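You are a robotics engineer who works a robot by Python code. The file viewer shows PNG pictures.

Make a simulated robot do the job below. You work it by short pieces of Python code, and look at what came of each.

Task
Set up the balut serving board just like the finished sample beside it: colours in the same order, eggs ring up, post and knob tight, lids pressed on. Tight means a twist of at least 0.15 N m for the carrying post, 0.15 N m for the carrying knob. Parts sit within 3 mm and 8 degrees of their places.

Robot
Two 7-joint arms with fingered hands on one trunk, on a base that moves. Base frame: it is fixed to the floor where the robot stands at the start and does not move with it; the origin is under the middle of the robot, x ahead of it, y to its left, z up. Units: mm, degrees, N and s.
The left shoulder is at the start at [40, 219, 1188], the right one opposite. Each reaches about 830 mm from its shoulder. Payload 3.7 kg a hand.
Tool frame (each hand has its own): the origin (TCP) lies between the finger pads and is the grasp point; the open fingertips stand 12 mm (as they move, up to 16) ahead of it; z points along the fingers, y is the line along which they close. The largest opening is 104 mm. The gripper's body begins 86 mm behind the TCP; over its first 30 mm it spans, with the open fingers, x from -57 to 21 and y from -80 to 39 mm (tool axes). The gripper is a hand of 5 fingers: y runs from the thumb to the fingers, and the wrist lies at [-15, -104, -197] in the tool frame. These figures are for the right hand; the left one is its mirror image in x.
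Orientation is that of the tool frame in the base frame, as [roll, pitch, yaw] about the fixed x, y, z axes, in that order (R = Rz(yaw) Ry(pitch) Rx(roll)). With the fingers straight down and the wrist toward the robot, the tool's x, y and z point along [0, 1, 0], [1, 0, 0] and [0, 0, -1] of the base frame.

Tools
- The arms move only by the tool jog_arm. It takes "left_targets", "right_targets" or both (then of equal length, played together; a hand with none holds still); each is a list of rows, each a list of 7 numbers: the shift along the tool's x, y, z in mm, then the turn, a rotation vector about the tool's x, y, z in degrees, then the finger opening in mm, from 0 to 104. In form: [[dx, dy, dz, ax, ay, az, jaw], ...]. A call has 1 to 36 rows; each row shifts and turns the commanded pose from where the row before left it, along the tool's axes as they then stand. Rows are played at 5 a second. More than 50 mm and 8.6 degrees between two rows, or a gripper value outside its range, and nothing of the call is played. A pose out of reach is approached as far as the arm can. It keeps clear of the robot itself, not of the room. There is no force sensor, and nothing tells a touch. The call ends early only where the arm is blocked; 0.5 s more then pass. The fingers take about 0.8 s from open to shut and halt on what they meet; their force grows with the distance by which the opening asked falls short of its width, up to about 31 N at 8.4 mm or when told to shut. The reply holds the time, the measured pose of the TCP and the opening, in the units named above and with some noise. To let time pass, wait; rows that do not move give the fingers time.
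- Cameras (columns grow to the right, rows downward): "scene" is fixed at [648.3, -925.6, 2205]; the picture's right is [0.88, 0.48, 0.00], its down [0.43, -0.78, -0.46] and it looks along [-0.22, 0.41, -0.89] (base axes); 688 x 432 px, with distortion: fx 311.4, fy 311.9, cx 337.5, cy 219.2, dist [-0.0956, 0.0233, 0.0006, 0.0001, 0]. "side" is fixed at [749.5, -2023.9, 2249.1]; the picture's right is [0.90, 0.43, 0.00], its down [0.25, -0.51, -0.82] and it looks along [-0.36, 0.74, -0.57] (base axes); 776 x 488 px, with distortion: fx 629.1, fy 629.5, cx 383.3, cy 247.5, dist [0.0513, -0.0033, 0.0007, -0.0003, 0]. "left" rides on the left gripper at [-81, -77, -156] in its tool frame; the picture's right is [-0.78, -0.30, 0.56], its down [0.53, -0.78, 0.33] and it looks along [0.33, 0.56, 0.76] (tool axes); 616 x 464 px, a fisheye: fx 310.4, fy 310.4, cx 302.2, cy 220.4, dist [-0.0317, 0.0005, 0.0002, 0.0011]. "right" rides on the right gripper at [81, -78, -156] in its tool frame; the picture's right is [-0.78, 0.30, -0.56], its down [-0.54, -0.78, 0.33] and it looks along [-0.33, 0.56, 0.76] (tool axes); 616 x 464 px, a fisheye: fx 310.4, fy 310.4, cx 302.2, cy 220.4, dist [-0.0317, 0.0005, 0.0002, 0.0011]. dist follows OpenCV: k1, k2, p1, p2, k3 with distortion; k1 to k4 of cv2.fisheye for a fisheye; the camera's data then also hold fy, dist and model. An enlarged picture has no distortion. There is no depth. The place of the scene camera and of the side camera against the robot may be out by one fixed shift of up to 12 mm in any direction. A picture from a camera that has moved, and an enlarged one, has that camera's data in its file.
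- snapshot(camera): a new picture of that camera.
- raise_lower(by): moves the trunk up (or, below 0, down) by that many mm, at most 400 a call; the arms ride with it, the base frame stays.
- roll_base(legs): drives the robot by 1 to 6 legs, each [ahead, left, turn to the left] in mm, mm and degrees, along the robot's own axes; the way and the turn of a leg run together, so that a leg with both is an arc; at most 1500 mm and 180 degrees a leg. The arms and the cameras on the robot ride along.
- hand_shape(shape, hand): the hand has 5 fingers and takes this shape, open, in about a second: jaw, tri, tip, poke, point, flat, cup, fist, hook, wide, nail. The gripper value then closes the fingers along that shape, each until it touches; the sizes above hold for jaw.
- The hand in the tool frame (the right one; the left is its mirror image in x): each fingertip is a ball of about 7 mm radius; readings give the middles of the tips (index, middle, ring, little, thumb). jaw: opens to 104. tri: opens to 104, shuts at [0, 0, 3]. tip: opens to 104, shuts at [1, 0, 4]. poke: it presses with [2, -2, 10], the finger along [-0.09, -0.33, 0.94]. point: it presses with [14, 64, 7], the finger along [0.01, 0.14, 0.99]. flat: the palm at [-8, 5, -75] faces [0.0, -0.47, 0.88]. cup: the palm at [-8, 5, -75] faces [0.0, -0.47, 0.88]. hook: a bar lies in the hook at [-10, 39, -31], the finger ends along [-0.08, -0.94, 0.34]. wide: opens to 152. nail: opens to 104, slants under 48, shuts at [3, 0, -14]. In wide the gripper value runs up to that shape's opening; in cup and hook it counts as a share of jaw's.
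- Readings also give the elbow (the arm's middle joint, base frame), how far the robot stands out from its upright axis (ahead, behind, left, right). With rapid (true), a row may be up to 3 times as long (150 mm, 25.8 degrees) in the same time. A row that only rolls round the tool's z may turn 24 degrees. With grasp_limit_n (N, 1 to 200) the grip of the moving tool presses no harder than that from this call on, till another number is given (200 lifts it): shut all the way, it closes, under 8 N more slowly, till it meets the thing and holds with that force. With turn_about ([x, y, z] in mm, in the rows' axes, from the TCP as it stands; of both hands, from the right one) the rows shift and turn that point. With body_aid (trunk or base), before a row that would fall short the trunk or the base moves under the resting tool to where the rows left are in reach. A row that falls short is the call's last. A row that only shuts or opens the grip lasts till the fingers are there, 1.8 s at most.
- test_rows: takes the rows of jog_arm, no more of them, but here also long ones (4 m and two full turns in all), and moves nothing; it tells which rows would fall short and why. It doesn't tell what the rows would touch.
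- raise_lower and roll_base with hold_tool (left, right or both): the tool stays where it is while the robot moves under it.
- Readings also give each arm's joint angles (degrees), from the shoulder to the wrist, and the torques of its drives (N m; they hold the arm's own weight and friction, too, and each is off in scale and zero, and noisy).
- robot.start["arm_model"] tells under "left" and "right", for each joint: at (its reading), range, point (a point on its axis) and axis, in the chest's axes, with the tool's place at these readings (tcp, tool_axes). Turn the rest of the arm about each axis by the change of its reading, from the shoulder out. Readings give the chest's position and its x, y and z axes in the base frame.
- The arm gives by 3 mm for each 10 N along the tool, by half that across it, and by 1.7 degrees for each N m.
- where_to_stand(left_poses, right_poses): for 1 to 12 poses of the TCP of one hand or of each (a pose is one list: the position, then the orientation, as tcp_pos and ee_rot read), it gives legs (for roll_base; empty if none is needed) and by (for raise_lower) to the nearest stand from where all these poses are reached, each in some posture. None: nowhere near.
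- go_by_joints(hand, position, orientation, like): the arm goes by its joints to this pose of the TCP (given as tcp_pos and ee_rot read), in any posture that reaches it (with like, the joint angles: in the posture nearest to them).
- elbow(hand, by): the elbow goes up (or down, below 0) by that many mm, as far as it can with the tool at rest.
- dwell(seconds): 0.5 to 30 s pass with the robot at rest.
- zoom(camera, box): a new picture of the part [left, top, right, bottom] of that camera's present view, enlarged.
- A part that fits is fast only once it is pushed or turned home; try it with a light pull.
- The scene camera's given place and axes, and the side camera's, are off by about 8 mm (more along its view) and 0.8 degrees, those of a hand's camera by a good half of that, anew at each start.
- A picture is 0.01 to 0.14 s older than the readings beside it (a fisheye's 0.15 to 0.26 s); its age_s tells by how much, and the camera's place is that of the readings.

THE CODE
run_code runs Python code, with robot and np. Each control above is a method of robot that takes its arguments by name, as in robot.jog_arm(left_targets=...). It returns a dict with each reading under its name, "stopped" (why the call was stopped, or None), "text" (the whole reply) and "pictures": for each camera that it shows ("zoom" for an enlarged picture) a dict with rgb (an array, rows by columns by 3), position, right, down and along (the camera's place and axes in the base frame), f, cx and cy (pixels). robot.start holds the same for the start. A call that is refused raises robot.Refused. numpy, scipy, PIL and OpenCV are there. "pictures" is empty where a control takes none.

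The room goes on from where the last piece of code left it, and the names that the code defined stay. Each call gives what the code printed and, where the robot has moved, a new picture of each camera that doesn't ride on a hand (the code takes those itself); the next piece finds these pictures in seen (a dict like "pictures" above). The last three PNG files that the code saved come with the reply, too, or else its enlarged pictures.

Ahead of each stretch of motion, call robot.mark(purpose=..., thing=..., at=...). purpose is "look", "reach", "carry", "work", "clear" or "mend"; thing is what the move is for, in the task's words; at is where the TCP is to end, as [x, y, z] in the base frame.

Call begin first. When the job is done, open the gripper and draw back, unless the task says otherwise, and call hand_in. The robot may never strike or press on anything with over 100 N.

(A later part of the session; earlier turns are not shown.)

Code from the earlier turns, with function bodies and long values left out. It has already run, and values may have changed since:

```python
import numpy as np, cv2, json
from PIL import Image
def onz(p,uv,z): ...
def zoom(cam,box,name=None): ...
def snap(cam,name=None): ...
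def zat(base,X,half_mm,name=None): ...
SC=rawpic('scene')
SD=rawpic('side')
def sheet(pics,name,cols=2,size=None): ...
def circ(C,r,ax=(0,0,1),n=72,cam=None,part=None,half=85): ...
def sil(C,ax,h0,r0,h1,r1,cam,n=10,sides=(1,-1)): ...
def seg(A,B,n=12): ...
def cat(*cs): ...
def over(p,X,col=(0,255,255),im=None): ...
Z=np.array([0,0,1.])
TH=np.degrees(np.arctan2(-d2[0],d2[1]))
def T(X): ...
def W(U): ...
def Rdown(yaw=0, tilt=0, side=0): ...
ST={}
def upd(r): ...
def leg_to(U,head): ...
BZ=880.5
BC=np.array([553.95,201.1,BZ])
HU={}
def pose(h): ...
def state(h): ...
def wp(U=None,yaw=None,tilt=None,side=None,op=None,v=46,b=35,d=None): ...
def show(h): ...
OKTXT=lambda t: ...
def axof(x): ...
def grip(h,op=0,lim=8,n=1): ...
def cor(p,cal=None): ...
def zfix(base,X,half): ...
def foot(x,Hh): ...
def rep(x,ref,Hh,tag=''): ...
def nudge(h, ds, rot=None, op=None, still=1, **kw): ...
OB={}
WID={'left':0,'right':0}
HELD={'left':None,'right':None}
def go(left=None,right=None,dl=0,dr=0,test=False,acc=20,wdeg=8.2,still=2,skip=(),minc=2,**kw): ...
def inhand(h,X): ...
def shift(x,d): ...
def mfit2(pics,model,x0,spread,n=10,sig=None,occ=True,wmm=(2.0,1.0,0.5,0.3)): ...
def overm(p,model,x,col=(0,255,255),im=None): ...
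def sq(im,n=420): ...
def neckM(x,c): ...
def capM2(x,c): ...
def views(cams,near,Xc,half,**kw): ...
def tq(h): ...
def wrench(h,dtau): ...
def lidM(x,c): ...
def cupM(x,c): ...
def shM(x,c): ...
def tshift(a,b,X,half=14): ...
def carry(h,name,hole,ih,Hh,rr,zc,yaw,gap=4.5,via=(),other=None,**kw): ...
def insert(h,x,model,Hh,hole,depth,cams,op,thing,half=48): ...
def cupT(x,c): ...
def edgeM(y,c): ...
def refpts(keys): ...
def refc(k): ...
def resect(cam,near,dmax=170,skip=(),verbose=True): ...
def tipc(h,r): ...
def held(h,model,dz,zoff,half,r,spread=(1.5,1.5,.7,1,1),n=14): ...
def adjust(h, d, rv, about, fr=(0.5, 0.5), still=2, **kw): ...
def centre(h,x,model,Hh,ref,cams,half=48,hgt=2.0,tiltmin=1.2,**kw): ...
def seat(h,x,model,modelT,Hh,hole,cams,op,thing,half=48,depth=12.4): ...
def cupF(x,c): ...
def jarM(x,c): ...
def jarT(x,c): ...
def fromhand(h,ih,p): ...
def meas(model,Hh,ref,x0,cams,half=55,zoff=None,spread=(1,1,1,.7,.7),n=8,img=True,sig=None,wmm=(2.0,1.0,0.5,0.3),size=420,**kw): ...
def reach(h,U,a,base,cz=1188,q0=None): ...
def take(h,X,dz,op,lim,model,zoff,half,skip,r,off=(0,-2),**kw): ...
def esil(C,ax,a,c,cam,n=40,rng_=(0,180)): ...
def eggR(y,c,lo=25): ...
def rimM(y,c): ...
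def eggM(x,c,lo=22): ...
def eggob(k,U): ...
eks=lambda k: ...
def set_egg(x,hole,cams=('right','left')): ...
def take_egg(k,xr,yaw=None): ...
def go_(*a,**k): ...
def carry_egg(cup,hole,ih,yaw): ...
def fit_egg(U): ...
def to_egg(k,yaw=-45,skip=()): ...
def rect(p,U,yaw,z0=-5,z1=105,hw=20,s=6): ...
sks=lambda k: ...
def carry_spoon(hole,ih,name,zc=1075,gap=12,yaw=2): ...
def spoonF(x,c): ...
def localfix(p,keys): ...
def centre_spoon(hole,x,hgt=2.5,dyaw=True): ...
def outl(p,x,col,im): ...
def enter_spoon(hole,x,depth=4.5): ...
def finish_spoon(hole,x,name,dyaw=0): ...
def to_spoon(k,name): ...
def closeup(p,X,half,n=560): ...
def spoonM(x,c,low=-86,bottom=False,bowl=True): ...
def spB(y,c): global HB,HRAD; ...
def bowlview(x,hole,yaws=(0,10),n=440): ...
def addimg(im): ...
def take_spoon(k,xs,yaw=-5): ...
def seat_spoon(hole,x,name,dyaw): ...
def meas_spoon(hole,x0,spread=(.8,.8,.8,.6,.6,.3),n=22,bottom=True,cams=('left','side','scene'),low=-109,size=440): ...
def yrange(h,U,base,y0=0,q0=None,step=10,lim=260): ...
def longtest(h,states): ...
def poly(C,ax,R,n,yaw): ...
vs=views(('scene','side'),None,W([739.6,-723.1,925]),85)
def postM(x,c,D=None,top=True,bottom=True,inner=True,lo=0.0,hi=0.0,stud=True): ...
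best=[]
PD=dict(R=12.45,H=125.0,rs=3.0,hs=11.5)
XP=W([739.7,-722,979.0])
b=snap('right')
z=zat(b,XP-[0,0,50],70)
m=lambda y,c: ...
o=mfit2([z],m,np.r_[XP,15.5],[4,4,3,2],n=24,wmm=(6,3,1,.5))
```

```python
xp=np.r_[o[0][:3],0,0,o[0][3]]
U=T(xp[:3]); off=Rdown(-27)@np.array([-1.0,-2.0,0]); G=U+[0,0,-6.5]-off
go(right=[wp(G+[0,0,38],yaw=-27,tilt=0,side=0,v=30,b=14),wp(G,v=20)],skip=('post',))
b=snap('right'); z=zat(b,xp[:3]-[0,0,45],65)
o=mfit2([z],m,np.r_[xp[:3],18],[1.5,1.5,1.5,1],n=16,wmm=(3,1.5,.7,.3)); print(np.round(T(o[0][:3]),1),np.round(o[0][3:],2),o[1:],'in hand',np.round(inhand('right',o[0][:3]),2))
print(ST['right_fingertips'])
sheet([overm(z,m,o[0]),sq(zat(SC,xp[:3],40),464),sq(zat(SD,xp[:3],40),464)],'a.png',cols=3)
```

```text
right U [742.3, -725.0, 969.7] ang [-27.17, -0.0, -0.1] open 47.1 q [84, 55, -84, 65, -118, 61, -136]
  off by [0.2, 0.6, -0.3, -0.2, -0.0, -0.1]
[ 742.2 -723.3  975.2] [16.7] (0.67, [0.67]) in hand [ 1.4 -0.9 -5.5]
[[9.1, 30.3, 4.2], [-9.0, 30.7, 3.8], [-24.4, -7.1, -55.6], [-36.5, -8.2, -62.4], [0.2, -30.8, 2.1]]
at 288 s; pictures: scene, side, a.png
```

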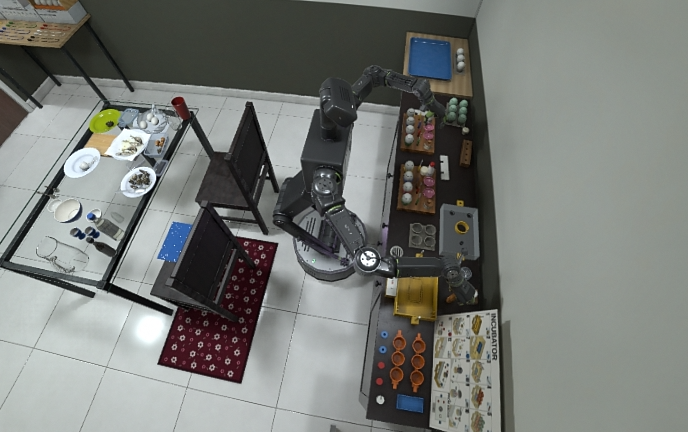

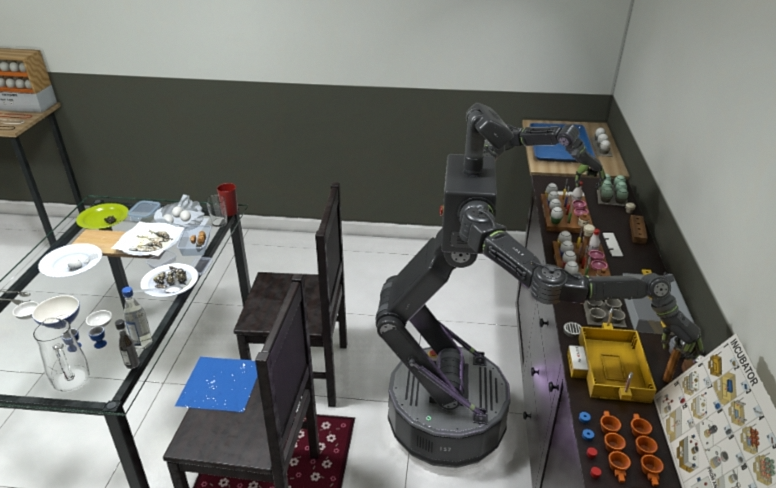

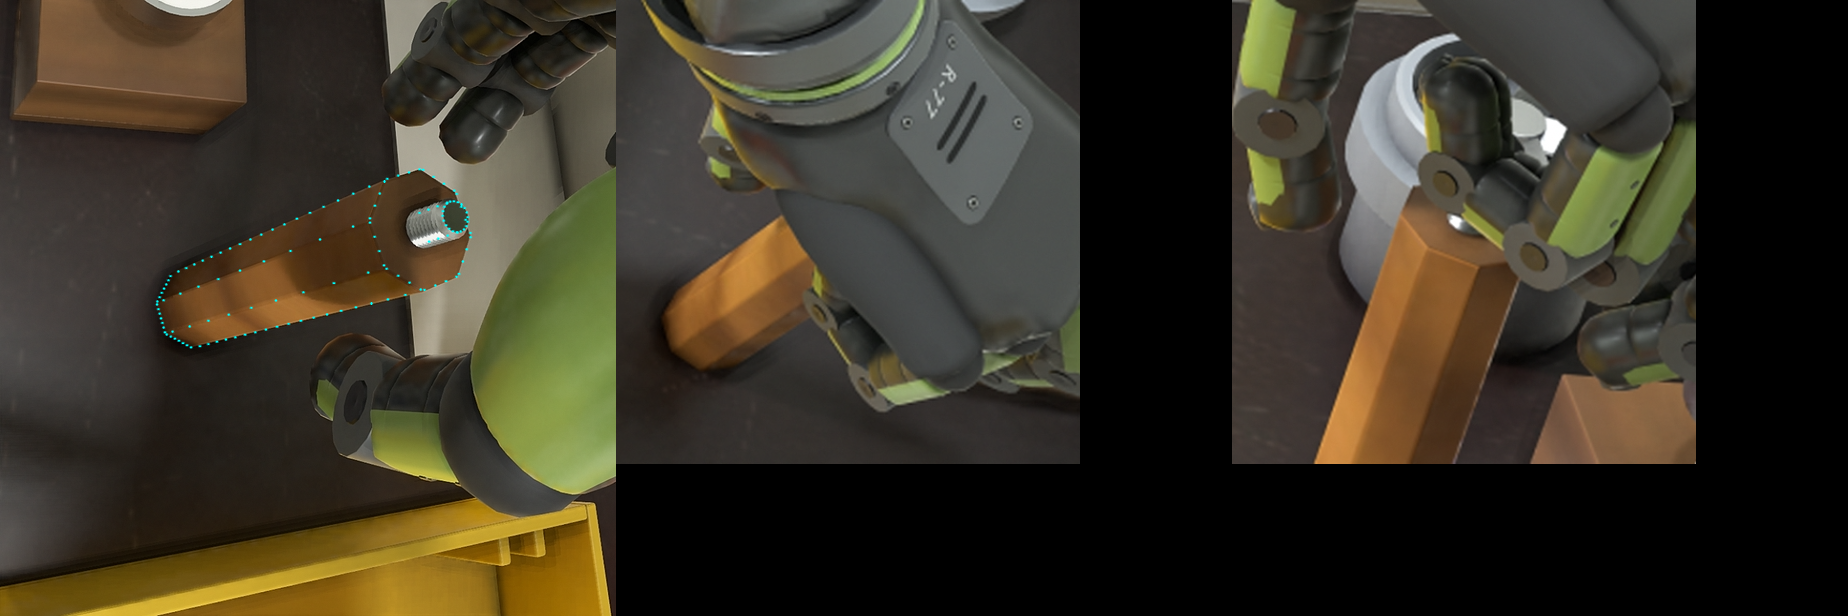

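```python
def postM(x,c,D=None,top=True,bottom=True,inner=True,lo=0.0,hi=0.0,stud=True):
    D=D or PD; Vt,N,z=poly(x[:3],axof(x),D['R'],8,x[5]); Vb=Vt-z*D['H']; f=np.einsum('ij,ij->i',c-Vt,N); vis=f>0; cs=[]; C=np.array(x[:3]); k=int(f.argmax())
    if top: cs+=[seg(Vt[i],Vt[(i+1)%8],4) for i in range(8)]
    if bottom: cs+=[seg(Vb[i%8],Vb[(i+1)%8],7) for i in(k-1,k,k+1)]
    a=k-1-int(vis[(k-2)%8]); b=k+2+int(vis[(k+2)%8])
    cs+=[seg(Vt[i%8]-z*hi,Vb[i%8]+z*lo,18) for i in(a,b)]
    if inner: cs+=[seg(Vt[i%8]-z*hi,Vb[i%8]+z*lo,9) for i in(k,k+1)]
    if stud: cs+=[circ(C+z*D['hs'],D['rs'],z,n=20),sil(C,z,0,D['r2'],D['hs']-1,D['r2'],c,n=5),circ(C,D['r2'],z,n=20,cam=c,part='near')]
    return cat(*cs)
def gam(im,g=0.65): return np.clip(255*(np.asarray(im['rgb'] if isinstance(im,dict) else im)/255.)**g,0,255).astype(np.uint8)
z2=zat(b,o[0][:3],22)
m2=lambda y,c:postM(np.r_[y[:3],0,0,y[3]],c,dict(R=y[4],H=125,rs=y[5],hs=y[6],r2=y[7]))
o2=mfit2([z,z2],m2,np.r_[o[0][:3]+[0,0,1],17,12.45,3,11.5,4],[1.5,1.5,2,1,.15,.15,.5,.1],n=30,wmm=(3,1.5,.7,.3)); print(np.round(T(o2[0][:3]),1),np.round(o2[0][3:],2),o2[1:],'in hand',np.round(inhand('right',o2[0][:3]),2))
sheet([gam(z2),overm(z2,m2,o2[0]),overm(z,m2,o2[0])],'a.png',cols=3)
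```

```text
[ 742.4 -724.8  972.8] [16.3 12.7  3.  12.2  3.9] (0.63, [0.73, 0.53]) in hand [ 0.2 -0.  -3.1]
at 288 s; pictures: a.png
```

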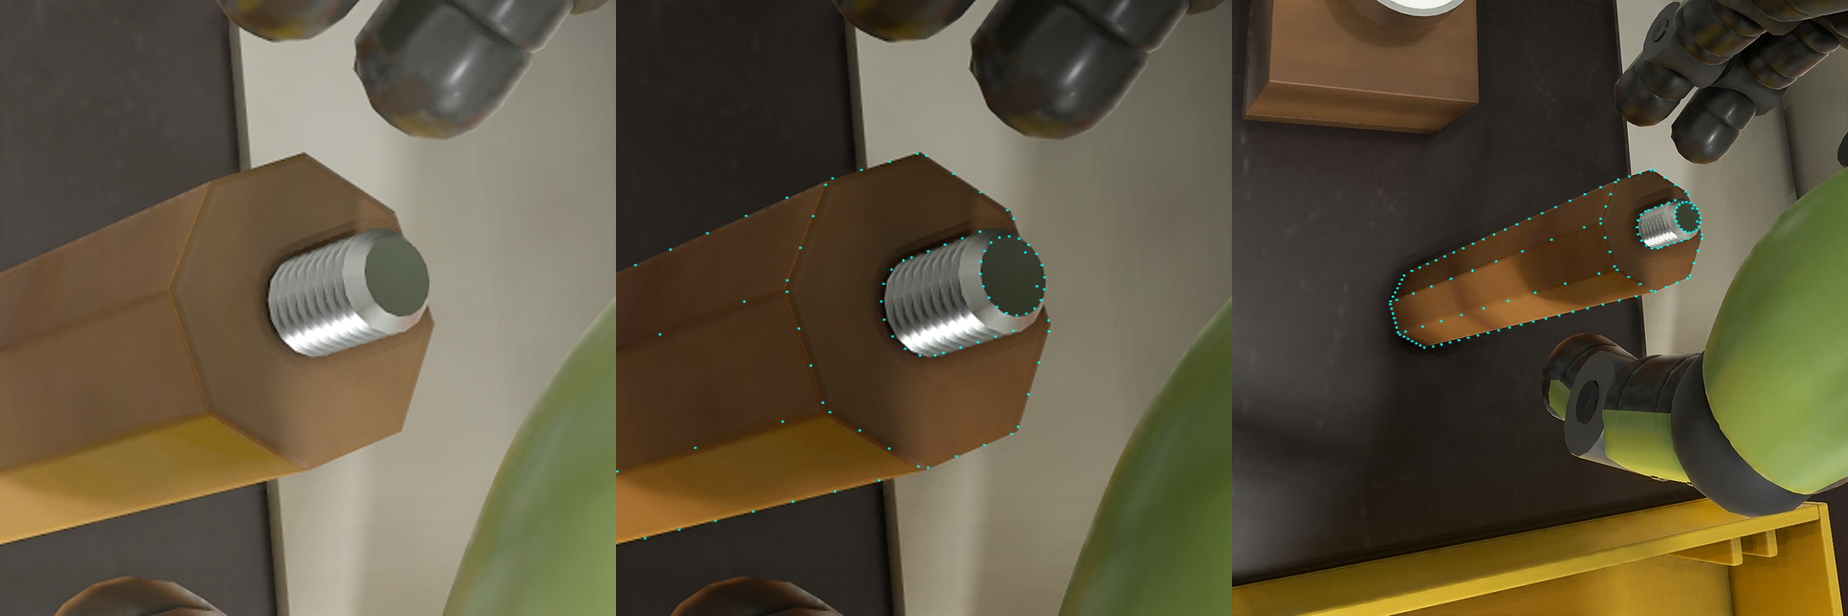

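```python
PD=dict(R=12.55,H=125.0,rs=3.0,hs=12.0,r2=3.9)
XF=np.r_[W([739.7,-722,976.7]),0,0,15.5]
vs=views(('scene','side'),None,XF[:3]-[0,0,5],38); p,R=pose('right'); TP=p+np.array(ST['right_fingertips'])@R.T
ims=[]
for v in vs+[z]:
    c=cor(v)['position']; im=over(v,np.vstack([circ(t,7,c-t,n=30)[0] for t in TP[[0,1,4]]]),(255,0,255),np.ascontiguousarray(gam(v)))
    im=over(v,postM(XF,c)[0],(0,255,255),im); ims.append(im)
sheet(ims,'a.png',cols=2)
```

```text
at 288 s; pictures: a.png
```

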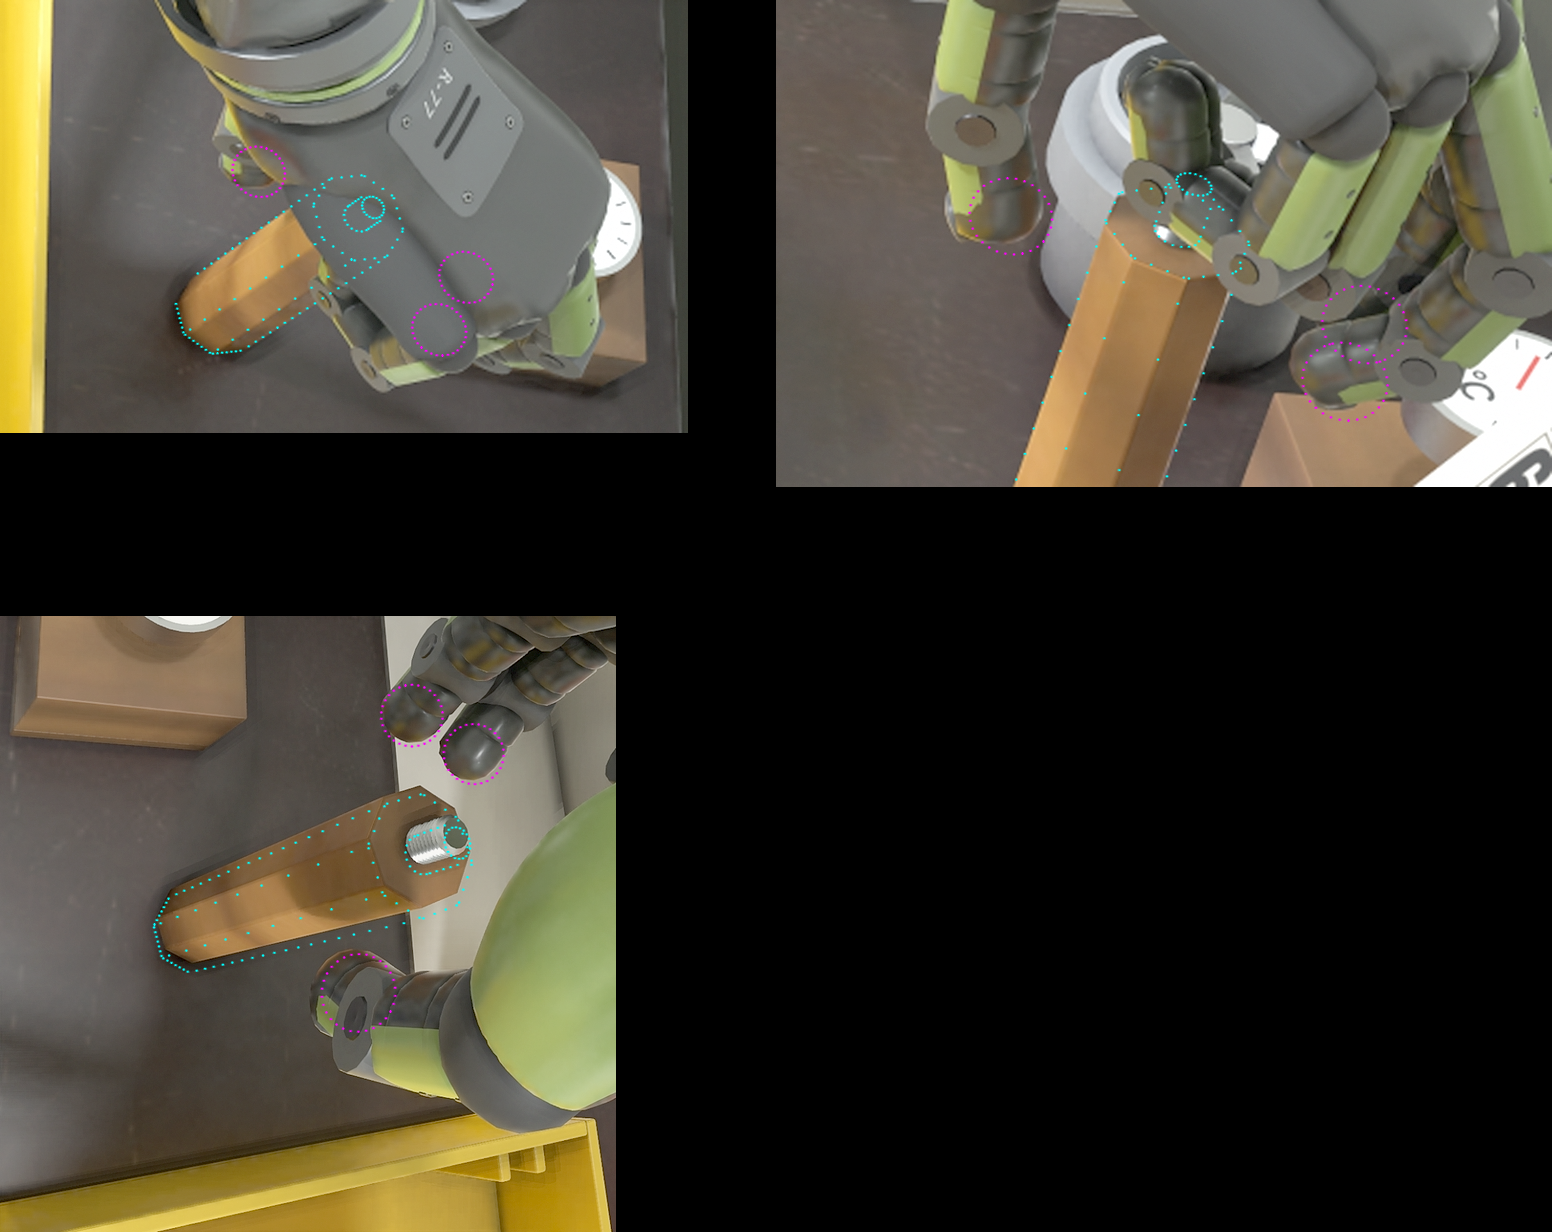

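```python
s=state('right'); nudge('right',[Rdown(*s[3:6])@np.array([1.1,-0.4,1.8])],rot=[-1.3,0,0],op=32,still=0)
grip('right',0,12,n=2)
def post_in_hand(x0,spread=(1,1,1,.5,.5,1.5),n=24,img=True):
    b=snap('right'); z=zat(b,x0[:3]-[0,0,45],65); z2=zat(b,x0[:3],22)
    o=mfit2([z,z2],postM,x0,list(spread),n=n,wmm=(3,1.5,.7,.3)); x=o[0]
    print(np.round(T(x[:3]),1),'tilt',np.round(T([x[3],x[4],0])[:2],2),'yaw',round(x[5],1),o[1:],'in hand top',np.round(inhand('right',x[:3]),2),'foot',np.round(inhand('right',W(foot(x[:5],125))),2))
    if img: sheet([overm(z2,postM,x),overm(z,postM,x)],'a.png',cols=2)
    return x
xp=post_in_hand(np.r_[W([742.3,-723.6,974.7]),0,0,16.3])
```

```text
right U [742.3, -724.5, 968.2] ang [-28.17, -0.1, -0.1] open 35.9 q [84, 54, -84, 65, -119, 61, -135]
right U [742.3, -724.4, 968.2] ang [-28.07, -0.1, -0.1] open 16.4 q [84, 54, -84, 65, -119, 61, -135]
  tips [9.0, 13.1, 3.9] [-8.1, 14.3, 4.3] [-1.0, -19.3, 3.0]
[ 739.3 -722.4  976.1] tilt [-0.7 -0.1] yaw 19.6 (0.68, [0.89, 0.47]) in hand top [ 0.4 -3.6 -7.9] foot [  1.4  -2.1 117.1]
at 290 s; pictures: scene, side, a.png
```

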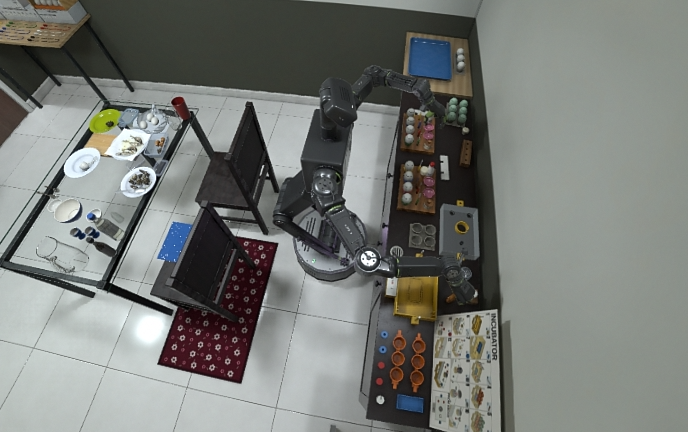

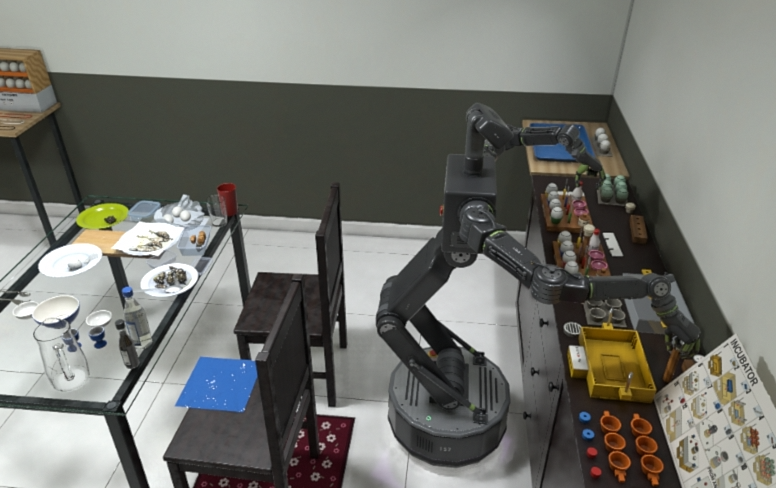

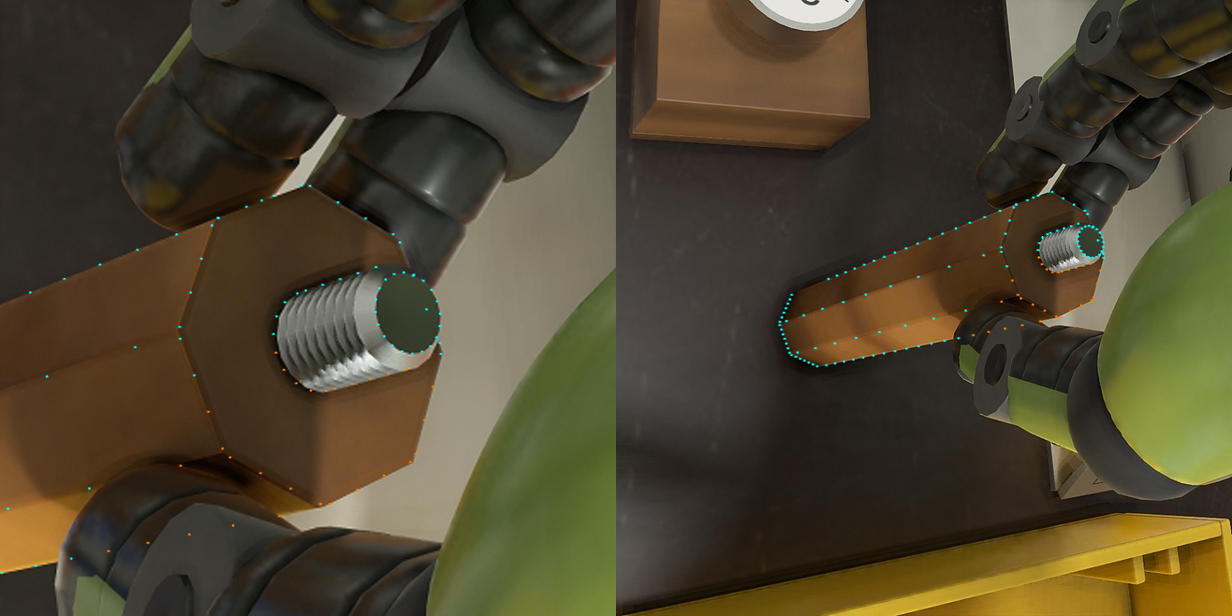

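```python
robot.mark(purpose='carry',thing='carrying post',at=W(BC+[0,0,119]).tolist())
OB.pop('post'); WID['right']=20; HELD['right']=(13,118)
go(right=[wp(d=[0,0,70],v=30,b=30),wp([725,-660,1115],yaw=-20)],still=0)
r=upd(robot.roll_base(legs=[leg_to((110,190),0)])); print(T([*ST['robot x, y, heading'][:2],0]),ST['robot x, y, heading'][2]-TH); show('left'); show('right')
p,R=pose('right'); xp=post_in_hand(np.r_[p+R@[0.4,-3.6,-7.9],0,0,state('right')[3]+47.7])
```

```text
right U [726.9, -660.2, 1114.1] ang [-20.57, 0.2, -0.1] open 15.8 q [98, 54, -80, 74, -114, 79, -140]
  off by [1.9, -0.2, -0.9, -0.6, 0.3, -0.0]
[111.2 192.4   0. ] -0.17033178012155759
left U [592.1, 527.3, 1063.2] ang [-0.67, -0.1, -0.1] open 54.5 q [70, 72, -52, 114, 69, -80, 38]
right U [725.1, -214.3, 1114.0] ang [-20.07, 0.0, -0.1] open 16.1 q [98, 54, -79, 74, -114, 79, -141]
[ 721.4 -215.4 1122.3] tilt [-0.5 -1. ] yaw 28.6 (0.68, [0.88, 0.47]) in hand top [-2.3 -3.  -8.3] foot [  0.4  -2.8 116.7]
at 295 s; pictures: scene, side, a.png
```

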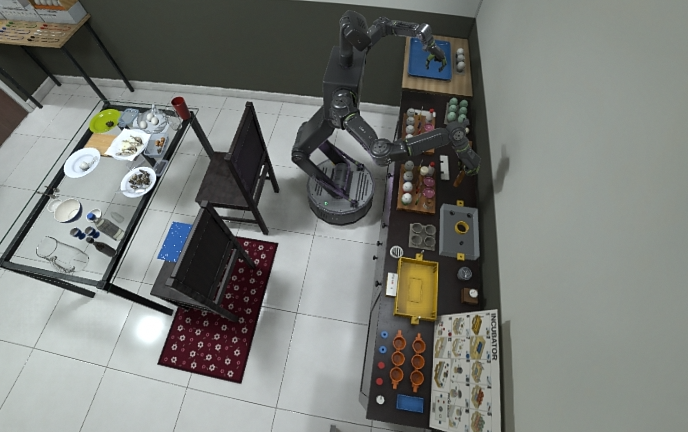

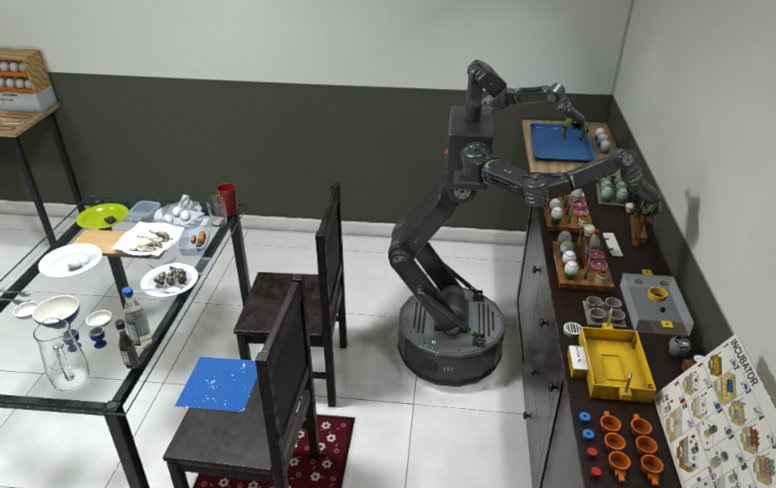

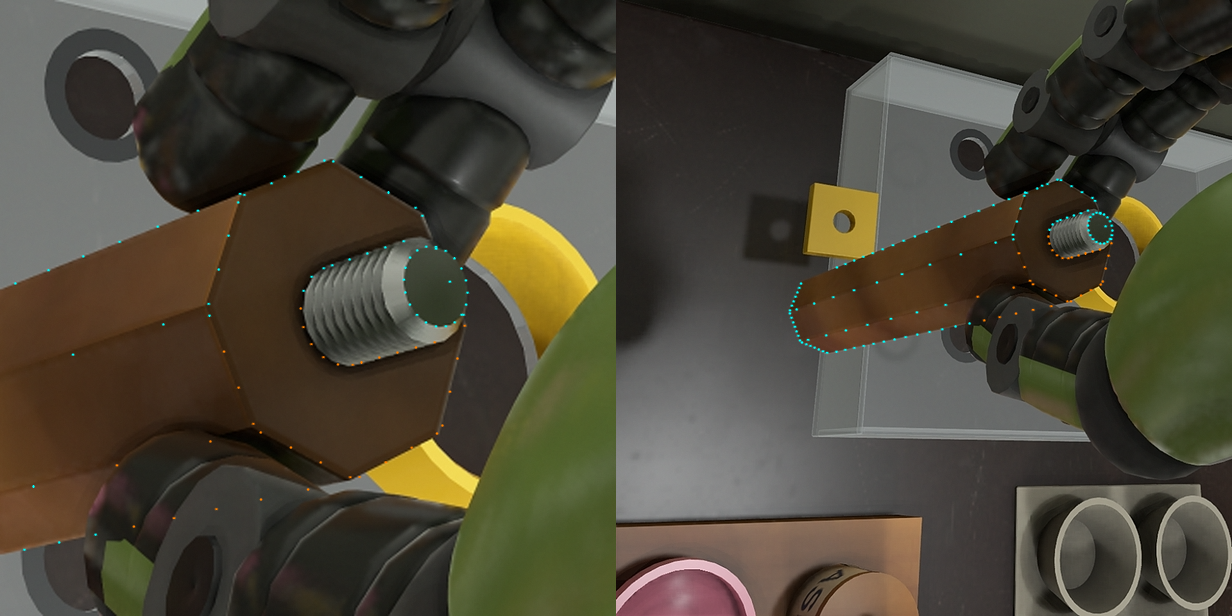

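```python
IH=np.array([-0.5,-2.8,-8.0]); Y0=50
Uh=BC+[0,0,118+117]-Rdown(Y0)@[IH[0],IH[1],0]
W1=[wp([690,-20,1125],yaw=5,b=80),wp(Uh+[0,0,4],yaw=Y0,tilt=0,side=0,b=6),wp(Uh-[0,0,4],v=12)]
go(right=W1,test=True)
S=[[690,-20,1125,5,0,0,0],[*Uh,Y0,0,0,0],[*Uh[:2],1005,Y0,0,0,0]]+[[*Uh[:2],1000,y,0,0,0] for y in range(20,-281,-30)]
t=longtest('right',S); print(t)
if OKTXT(t):
    go(right=W1)
    p,R=pose('right'); x0=np.r_[p+R@IH,0,0,Y0+48]
    def meas_post(x0,cams=('right','side','scene'),spread=(1,1,1,.4,.4,1.5),n=16,size=520,model=None,half=80):
        model=model or postM; vs=views(cams,BC,x0[:3]-[0,0,58],half)
        x,sc,Q=mfit2(vs,model,x0,list(spread),n=n,wmm=(2.5,1.2,.6,.3)); rep(x[:5],BC,125,str(Q)+' yaw %.1f'%x[5])
        sheet([sq(over(v,circ(W(BC+[0,0,11]),3.9,n=16)[0],(255,255,255),overm(v,model,x)),size) for v in vs],'a.png',cols=len(vs)); return x,vs
    xp,vs=meas_post(x0,spread=(2,2,2,.5,.5,1.5),n=24)
```

```text
right clearance [('sp_S2b', 25), ('sp_S2', 25), ('sp_S3', 27), ('sp_S3a', 28)]
hand to hand 187
15 every row is in reach
every row is in reach
right fingertips at the last pose, as now bent (base frame): [[447.0, 382.0, 997.0], [464.0, 386.0, 997.0], [483.0, 371.0, 1067.0], [495.0, 371.0, 1072.0], [461.0, 352.0, 998.0]]
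right U [552.9, 202.6, 1111.5] ang [50.03, -0.1, -0.0] open 16.6 q [96, 28, -75, 108, -98, 74, -148]
  off by [-1.1, -2.1, 1.5, 0.0, -0.1, -0.0]
  right fix [0.37, -0.68, -0.85, 0.05, 0.2, 0.01] [0.04, 0.06, 0.13] ['dish1', 'f0', 'f1', 'f2', 'f3', 'k0', 'k1', 'k2', 'k3', 'l0', 'l1', 'l2', 'r0', 'r1', 'r2']
[0.69, 0.23, 0.51] yaw 98.5 top [-0.88, -0.64, 241.09] tilt [0.59, -0.91] foot [-2.17, 1.35, 116.12]
at 299 s; pictures: scene, side, a.png
```

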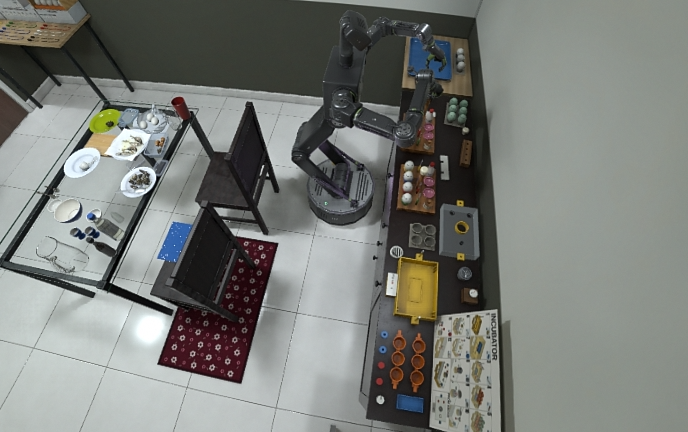

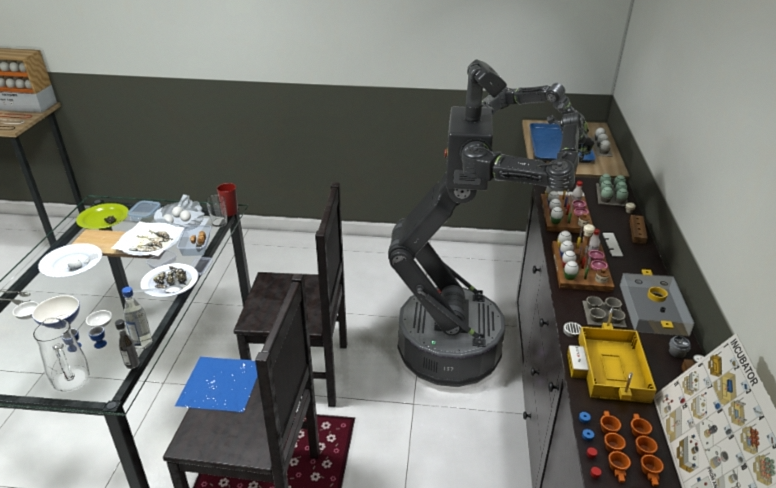

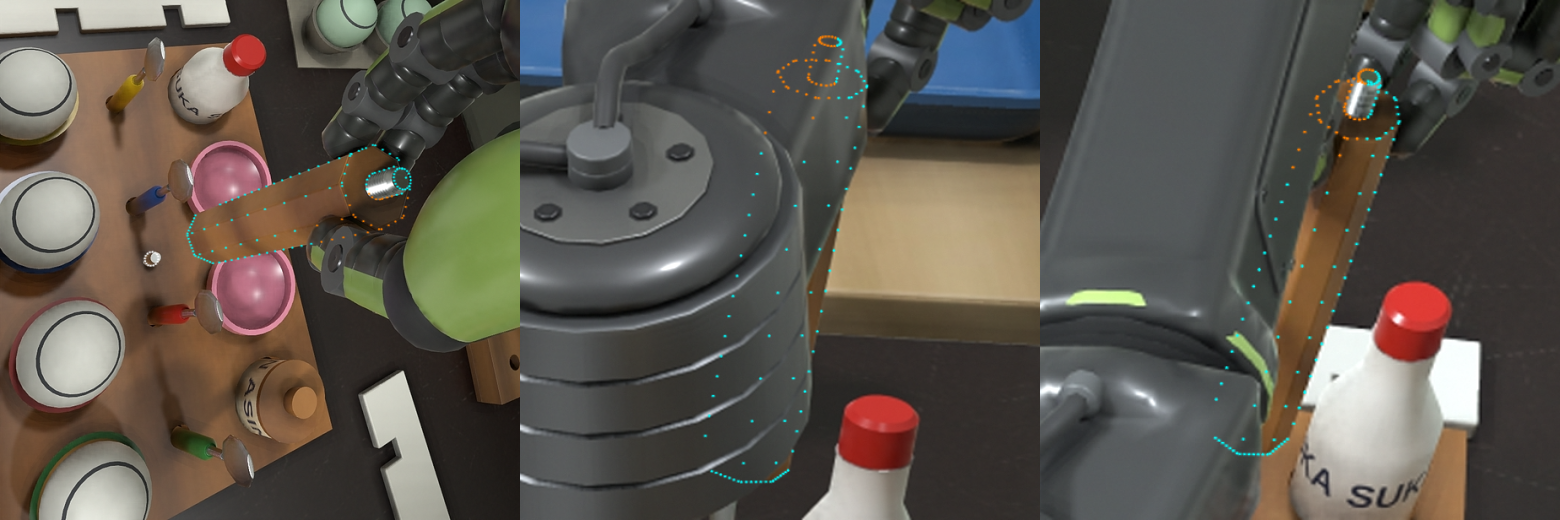

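```python
bb=dict(snap('right'),fix=vs[0]['fix']); zs=zfix(bb,W(BC+[0,0,6]),14)
studM=lambda y,c:cat(circ(y[:3],3.0,n=24),sil(y[:3],Z,-y[3],3.9,-1,3.9,c,n=5),circ(y[:3]-Z*y[3],3.9,n=20,cam=c,part='near'))
o=mfit2([zs],lambda y,c:studM(np.r_[y[:2],BZ+y[2],y[2]],c),np.r_[W(BC)[:2],12],[.6,.6,.7],n=20,wmm=(1.5,.8,.4,.2)); print(BC,np.round(T([*o[0][:2],0])-BC,2)[:2],o[0][2],o[1:])
im_stud=over(zs,studM(np.r_[o[0][:2],BZ+o[0][2],o[0][2]],cor(zs)['position'])[0])
F=foot(xp[:5],125); f=F-BC; t=T([xp[3],xp[4],0])
go(right=[wp(d=[-f[0],-f[1],-30],v=25,b=15),wp(d=[0,0,22-f[2]+30],v=25)],skip=())
xp=shift(xp,[-f[0],-f[1],22-f[2]])
xp,vs=meas_post(xp,spread=(1.5,1.5,1.5,.5,.5,1),n=24); Image.fromarray(sq(im_stud,400)).save('b.png')
```

```text
[552.6 202.2 879. ] [ 2.1 -0.2] 12.431856886177227 (0.93, [0.93])
right clearance [('sp_S3a', 7), ('sp_S2b', 9), ('sp_S3', 14), ('sp_S2', 16)]
right U [555.4, 201.7, 1016.9] ang [50.03, -0.1, -0.0] open 16.6 q [86, 30, -81, 112, -110, 66, -146]
  right fix [-0.04, -1.24, -0.2, 0.0, -0.0, -0.05] [0.04, 0.06, 0.09] ['dish1', 'f0', 'f1', 'f2', 'f3', 'k0', 'k2', 'k3', 'l0', 'l1', 'l2', 'r0', 'r1', 'r2']
[0.8, 0.33, 0.36] yaw 97.2 top [1.51, -3.78, 148.11] tilt [0.69, -0.98] foot [-0.0, -1.64, 23.14]
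at 301 s; pictures: scene, side, a.png, b.png
```

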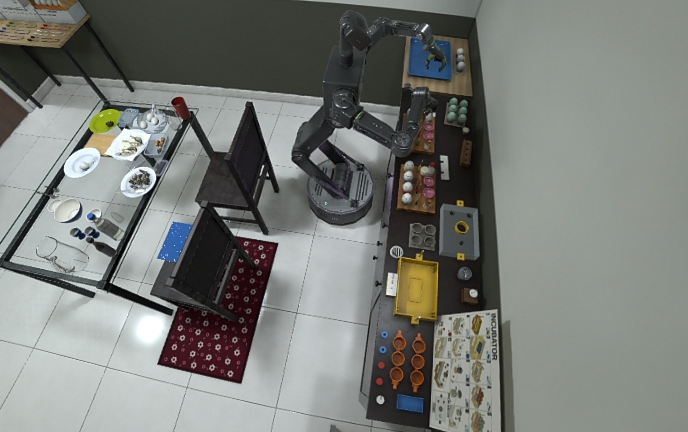

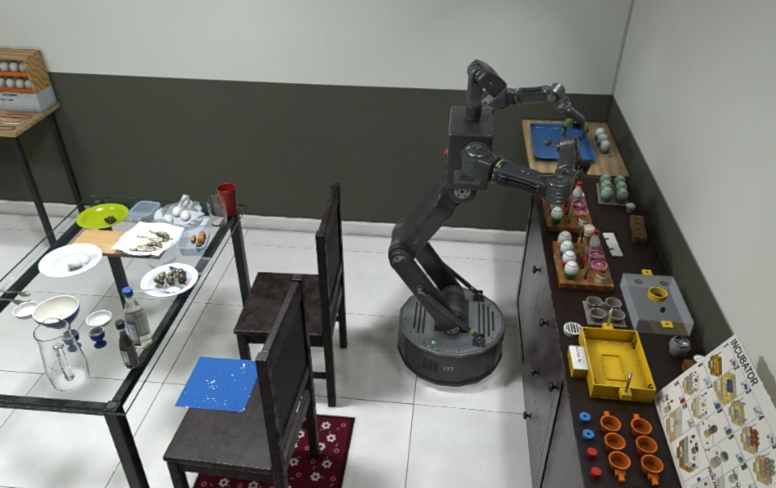

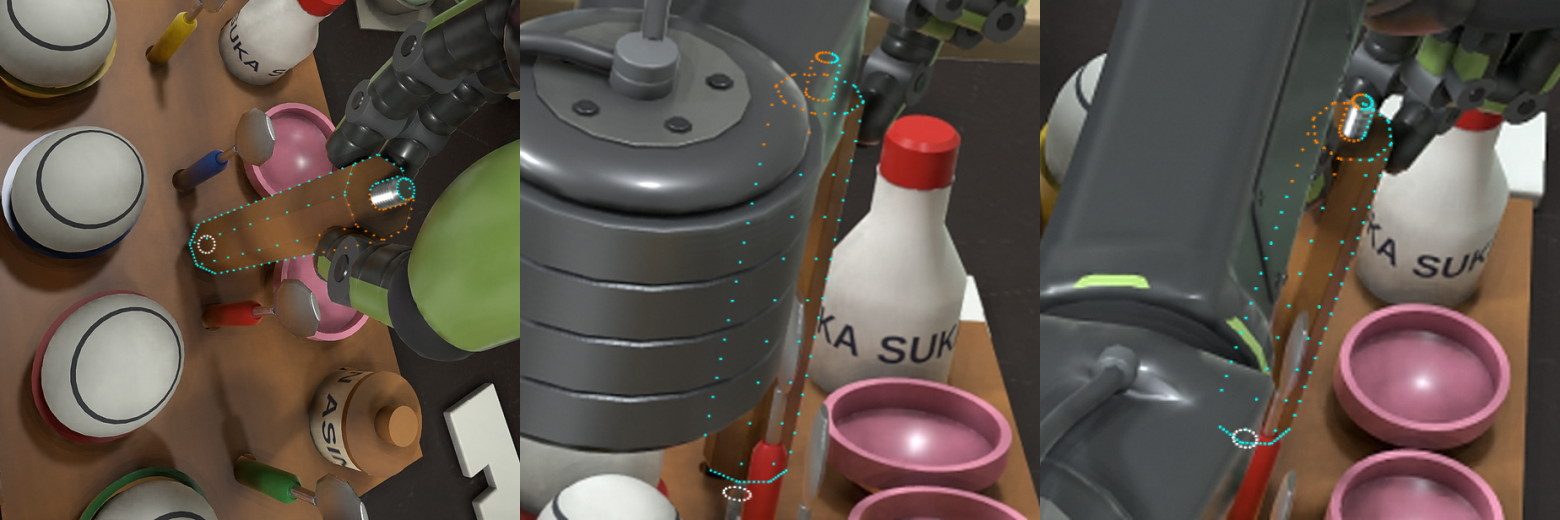

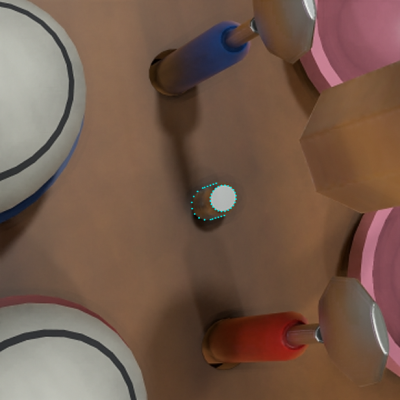

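```python
BS=np.array([554.7,202.1,BZ])
v2=views(('side',),BC,W(BS+[0,0,14]),22)[0]
im=np.ascontiguousarray(gam(v2,0.55)); c=cor(v2)['position']
im2=over(v2,studM(np.r_[W(BS+[0,0,12]),12],c)[0],(255,255,0),im.copy()); im2=over(v2,postM(xp,c)[0],(0,255,255),im2)
for k in('S2','S3'): im2=over(v2,circ(W(HU[k]),5.4,n=30)[0],(255,255,255),im2)
sheet([im,im2],'a.png')
print(ST['right_elbow'],T(ST['right_elbow']))
```

```text
[464.8, -25.9, 1176.7] [ 431.4 -174.8 1176.7]
at 301 s; pictures: a.png
```

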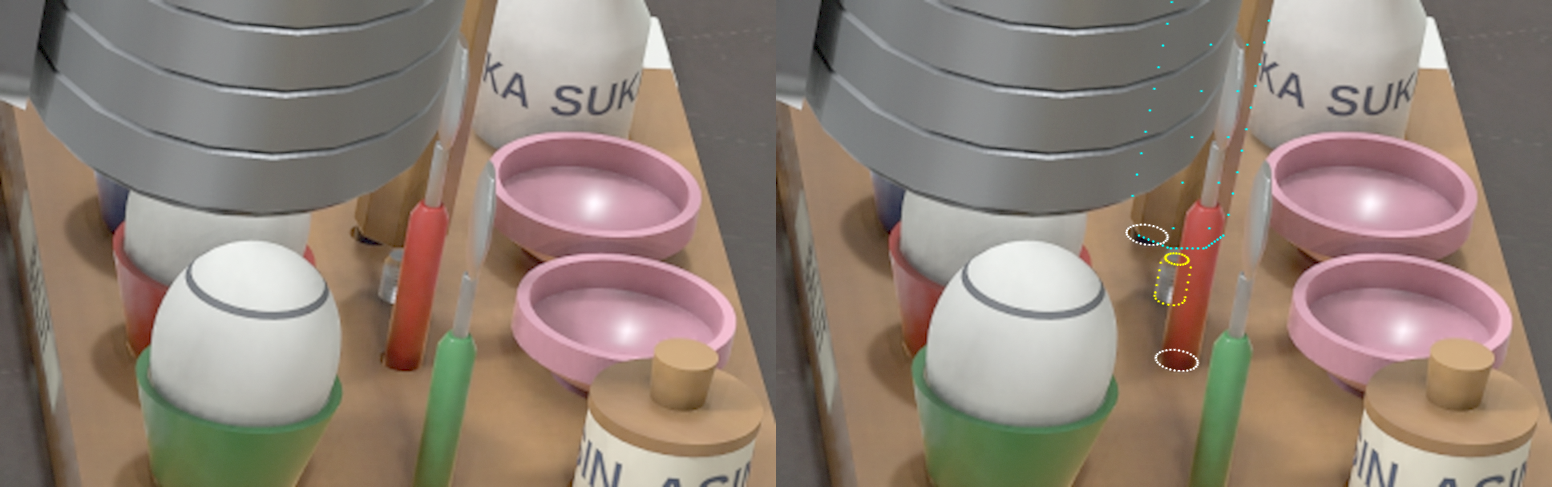

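```python
def meas_post(x0,cams=('right','side','scene'),spread=(.7,.7,.7,.3,.3,1),n=14,size=480,model=None,half=75,ref=None,zb=True):
    ref=BS if ref is None else ref
    model=model or postM; vs=views(cams,ref,x0[:3]-[0,0,58],half,verbose=False); ex=[]
    if zb: ex=[zfix(dict(snap(cams[0]),fix=vs[0]['fix']),x0[:3]-[0,0,112],24)]
    x,sc,Q=mfit2(vs+ex,model,x0,list(spread),n=n,wmm=(2.0,1.0,.5,.3)); rep(x[:5],ref,125,str(Q)+' yaw %.1f'%x[5])
    sheet([sq(over(v,circ(W(ref+[0,0,12]),3.0,n=16)[0],(255,255,255),overm(v,model,x,im=np.ascontiguousarray(gam(v,.7)))),size) for v in ex+vs],'a.png',cols=len(vs+ex)); return x,vs
xp,vs=meas_post(xp)
F=foot(xp[:5],125); f=F-BS; t=T([xp[3],xp[4],0]); rv=np.array([t[1],-t[0],0])
adjust('right',[-f[0],-f[1],15-f[2]],rv,F-state('right')[:3],fr=[.5,.5])
xp,vs=meas_post(np.r_[W(BS+[0,0,140]),0,0,xp[5]])
```

```text
[0.7, 0.31, 0.48, 0.46] yaw 97.4 top [0.03, -3.62, 148.56] tilt [0.99, -0.93] foot [-2.14, -1.59, 23.59]
right U [556.7, 204.6, 1008.1] ang [50.03, -0.1, -1.2] open 16.6 q [86, 30, -82, 112, -113, 66, -145]
[0.8, 0.35, 0.39, 0.46] yaw 97.2 top [-0.24, 0.99, 139.59] tilt [-0.15, -0.23] foot [0.09, 1.5, 14.59]
at 302 s; pictures: scene, side, a.png
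```

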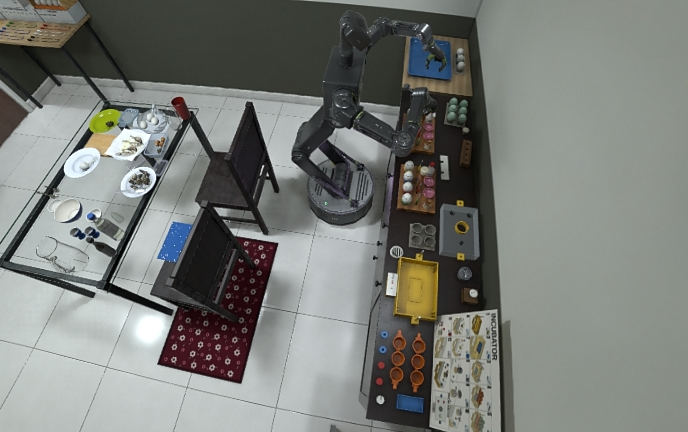

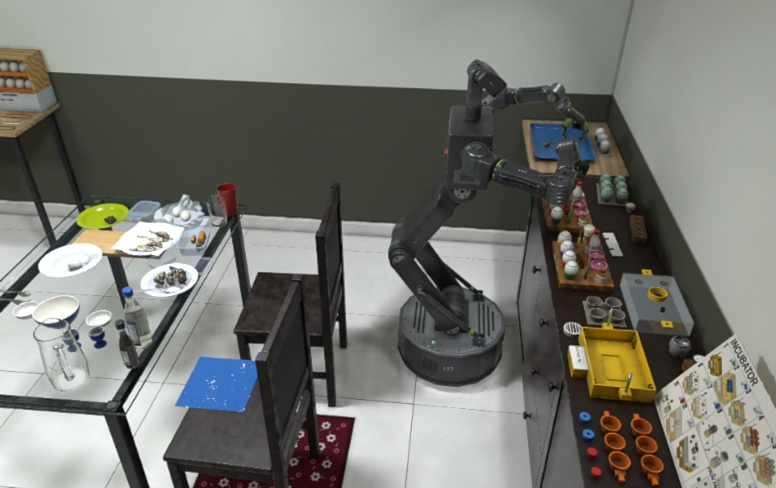

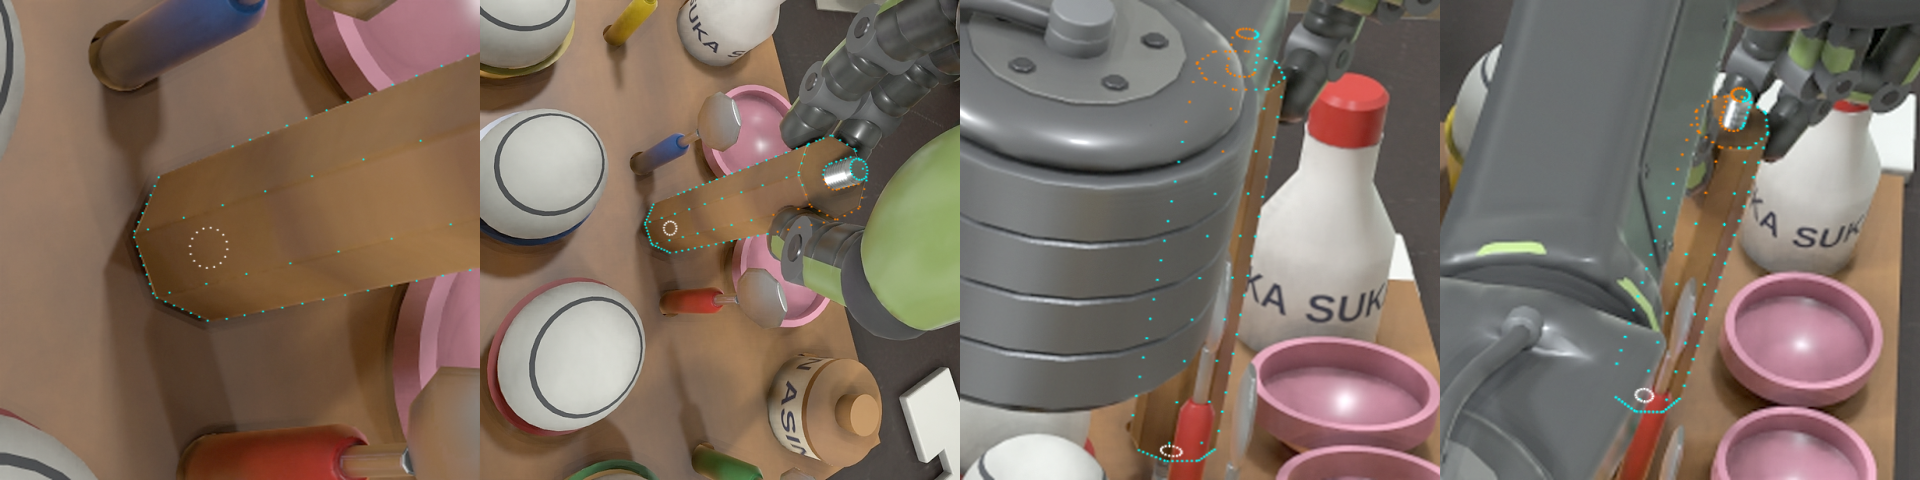

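```python
t0=tq('right'); f=foot(xp[:5],125)-BS
ds=[[-f[0],-f[1]*0.9,-0.8],[0,0,-1.2],[0,0,-1.6],[0,0,-1.6]]
nudge('right',ds,still=2); print(tq('right'),np.round(wrench('right',tq('right')-t0),2))
xp,vs=meas_post(shift(xp,np.sum(ds,0)),spread=(.6,.6,1.2,.3,.3,1)); print(ST['right_fingertips'])
```

```text
right U [555.1, 202.3, 1003.7] ang [50.03, -0.1, -1.2] open 16.6 q [85, 30, -82, 112, -114, 66, -145]
[14.6  0.5  6.8  1.2 -0.3 -0.6  0. ] [[ 0.1  0.6  0.3]
 [-0.2  0.  -0.1]]
[0.77, 0.44, 0.45, 0.45] yaw 97.2 top [-0.1, -0.93, 135.14] tilt [-0.2, -0.34] foot [0.35, -0.2, 10.14]
[[9.6, 11.7, 3.7], [-8.7, 14.2, 3.8], [-25.0, -4.0, -66.1], [-37.5, -6.3, -71.1], [-1.2, -19.6, 2.9]]
at 303 s; pictures: scene, side, a.png
```

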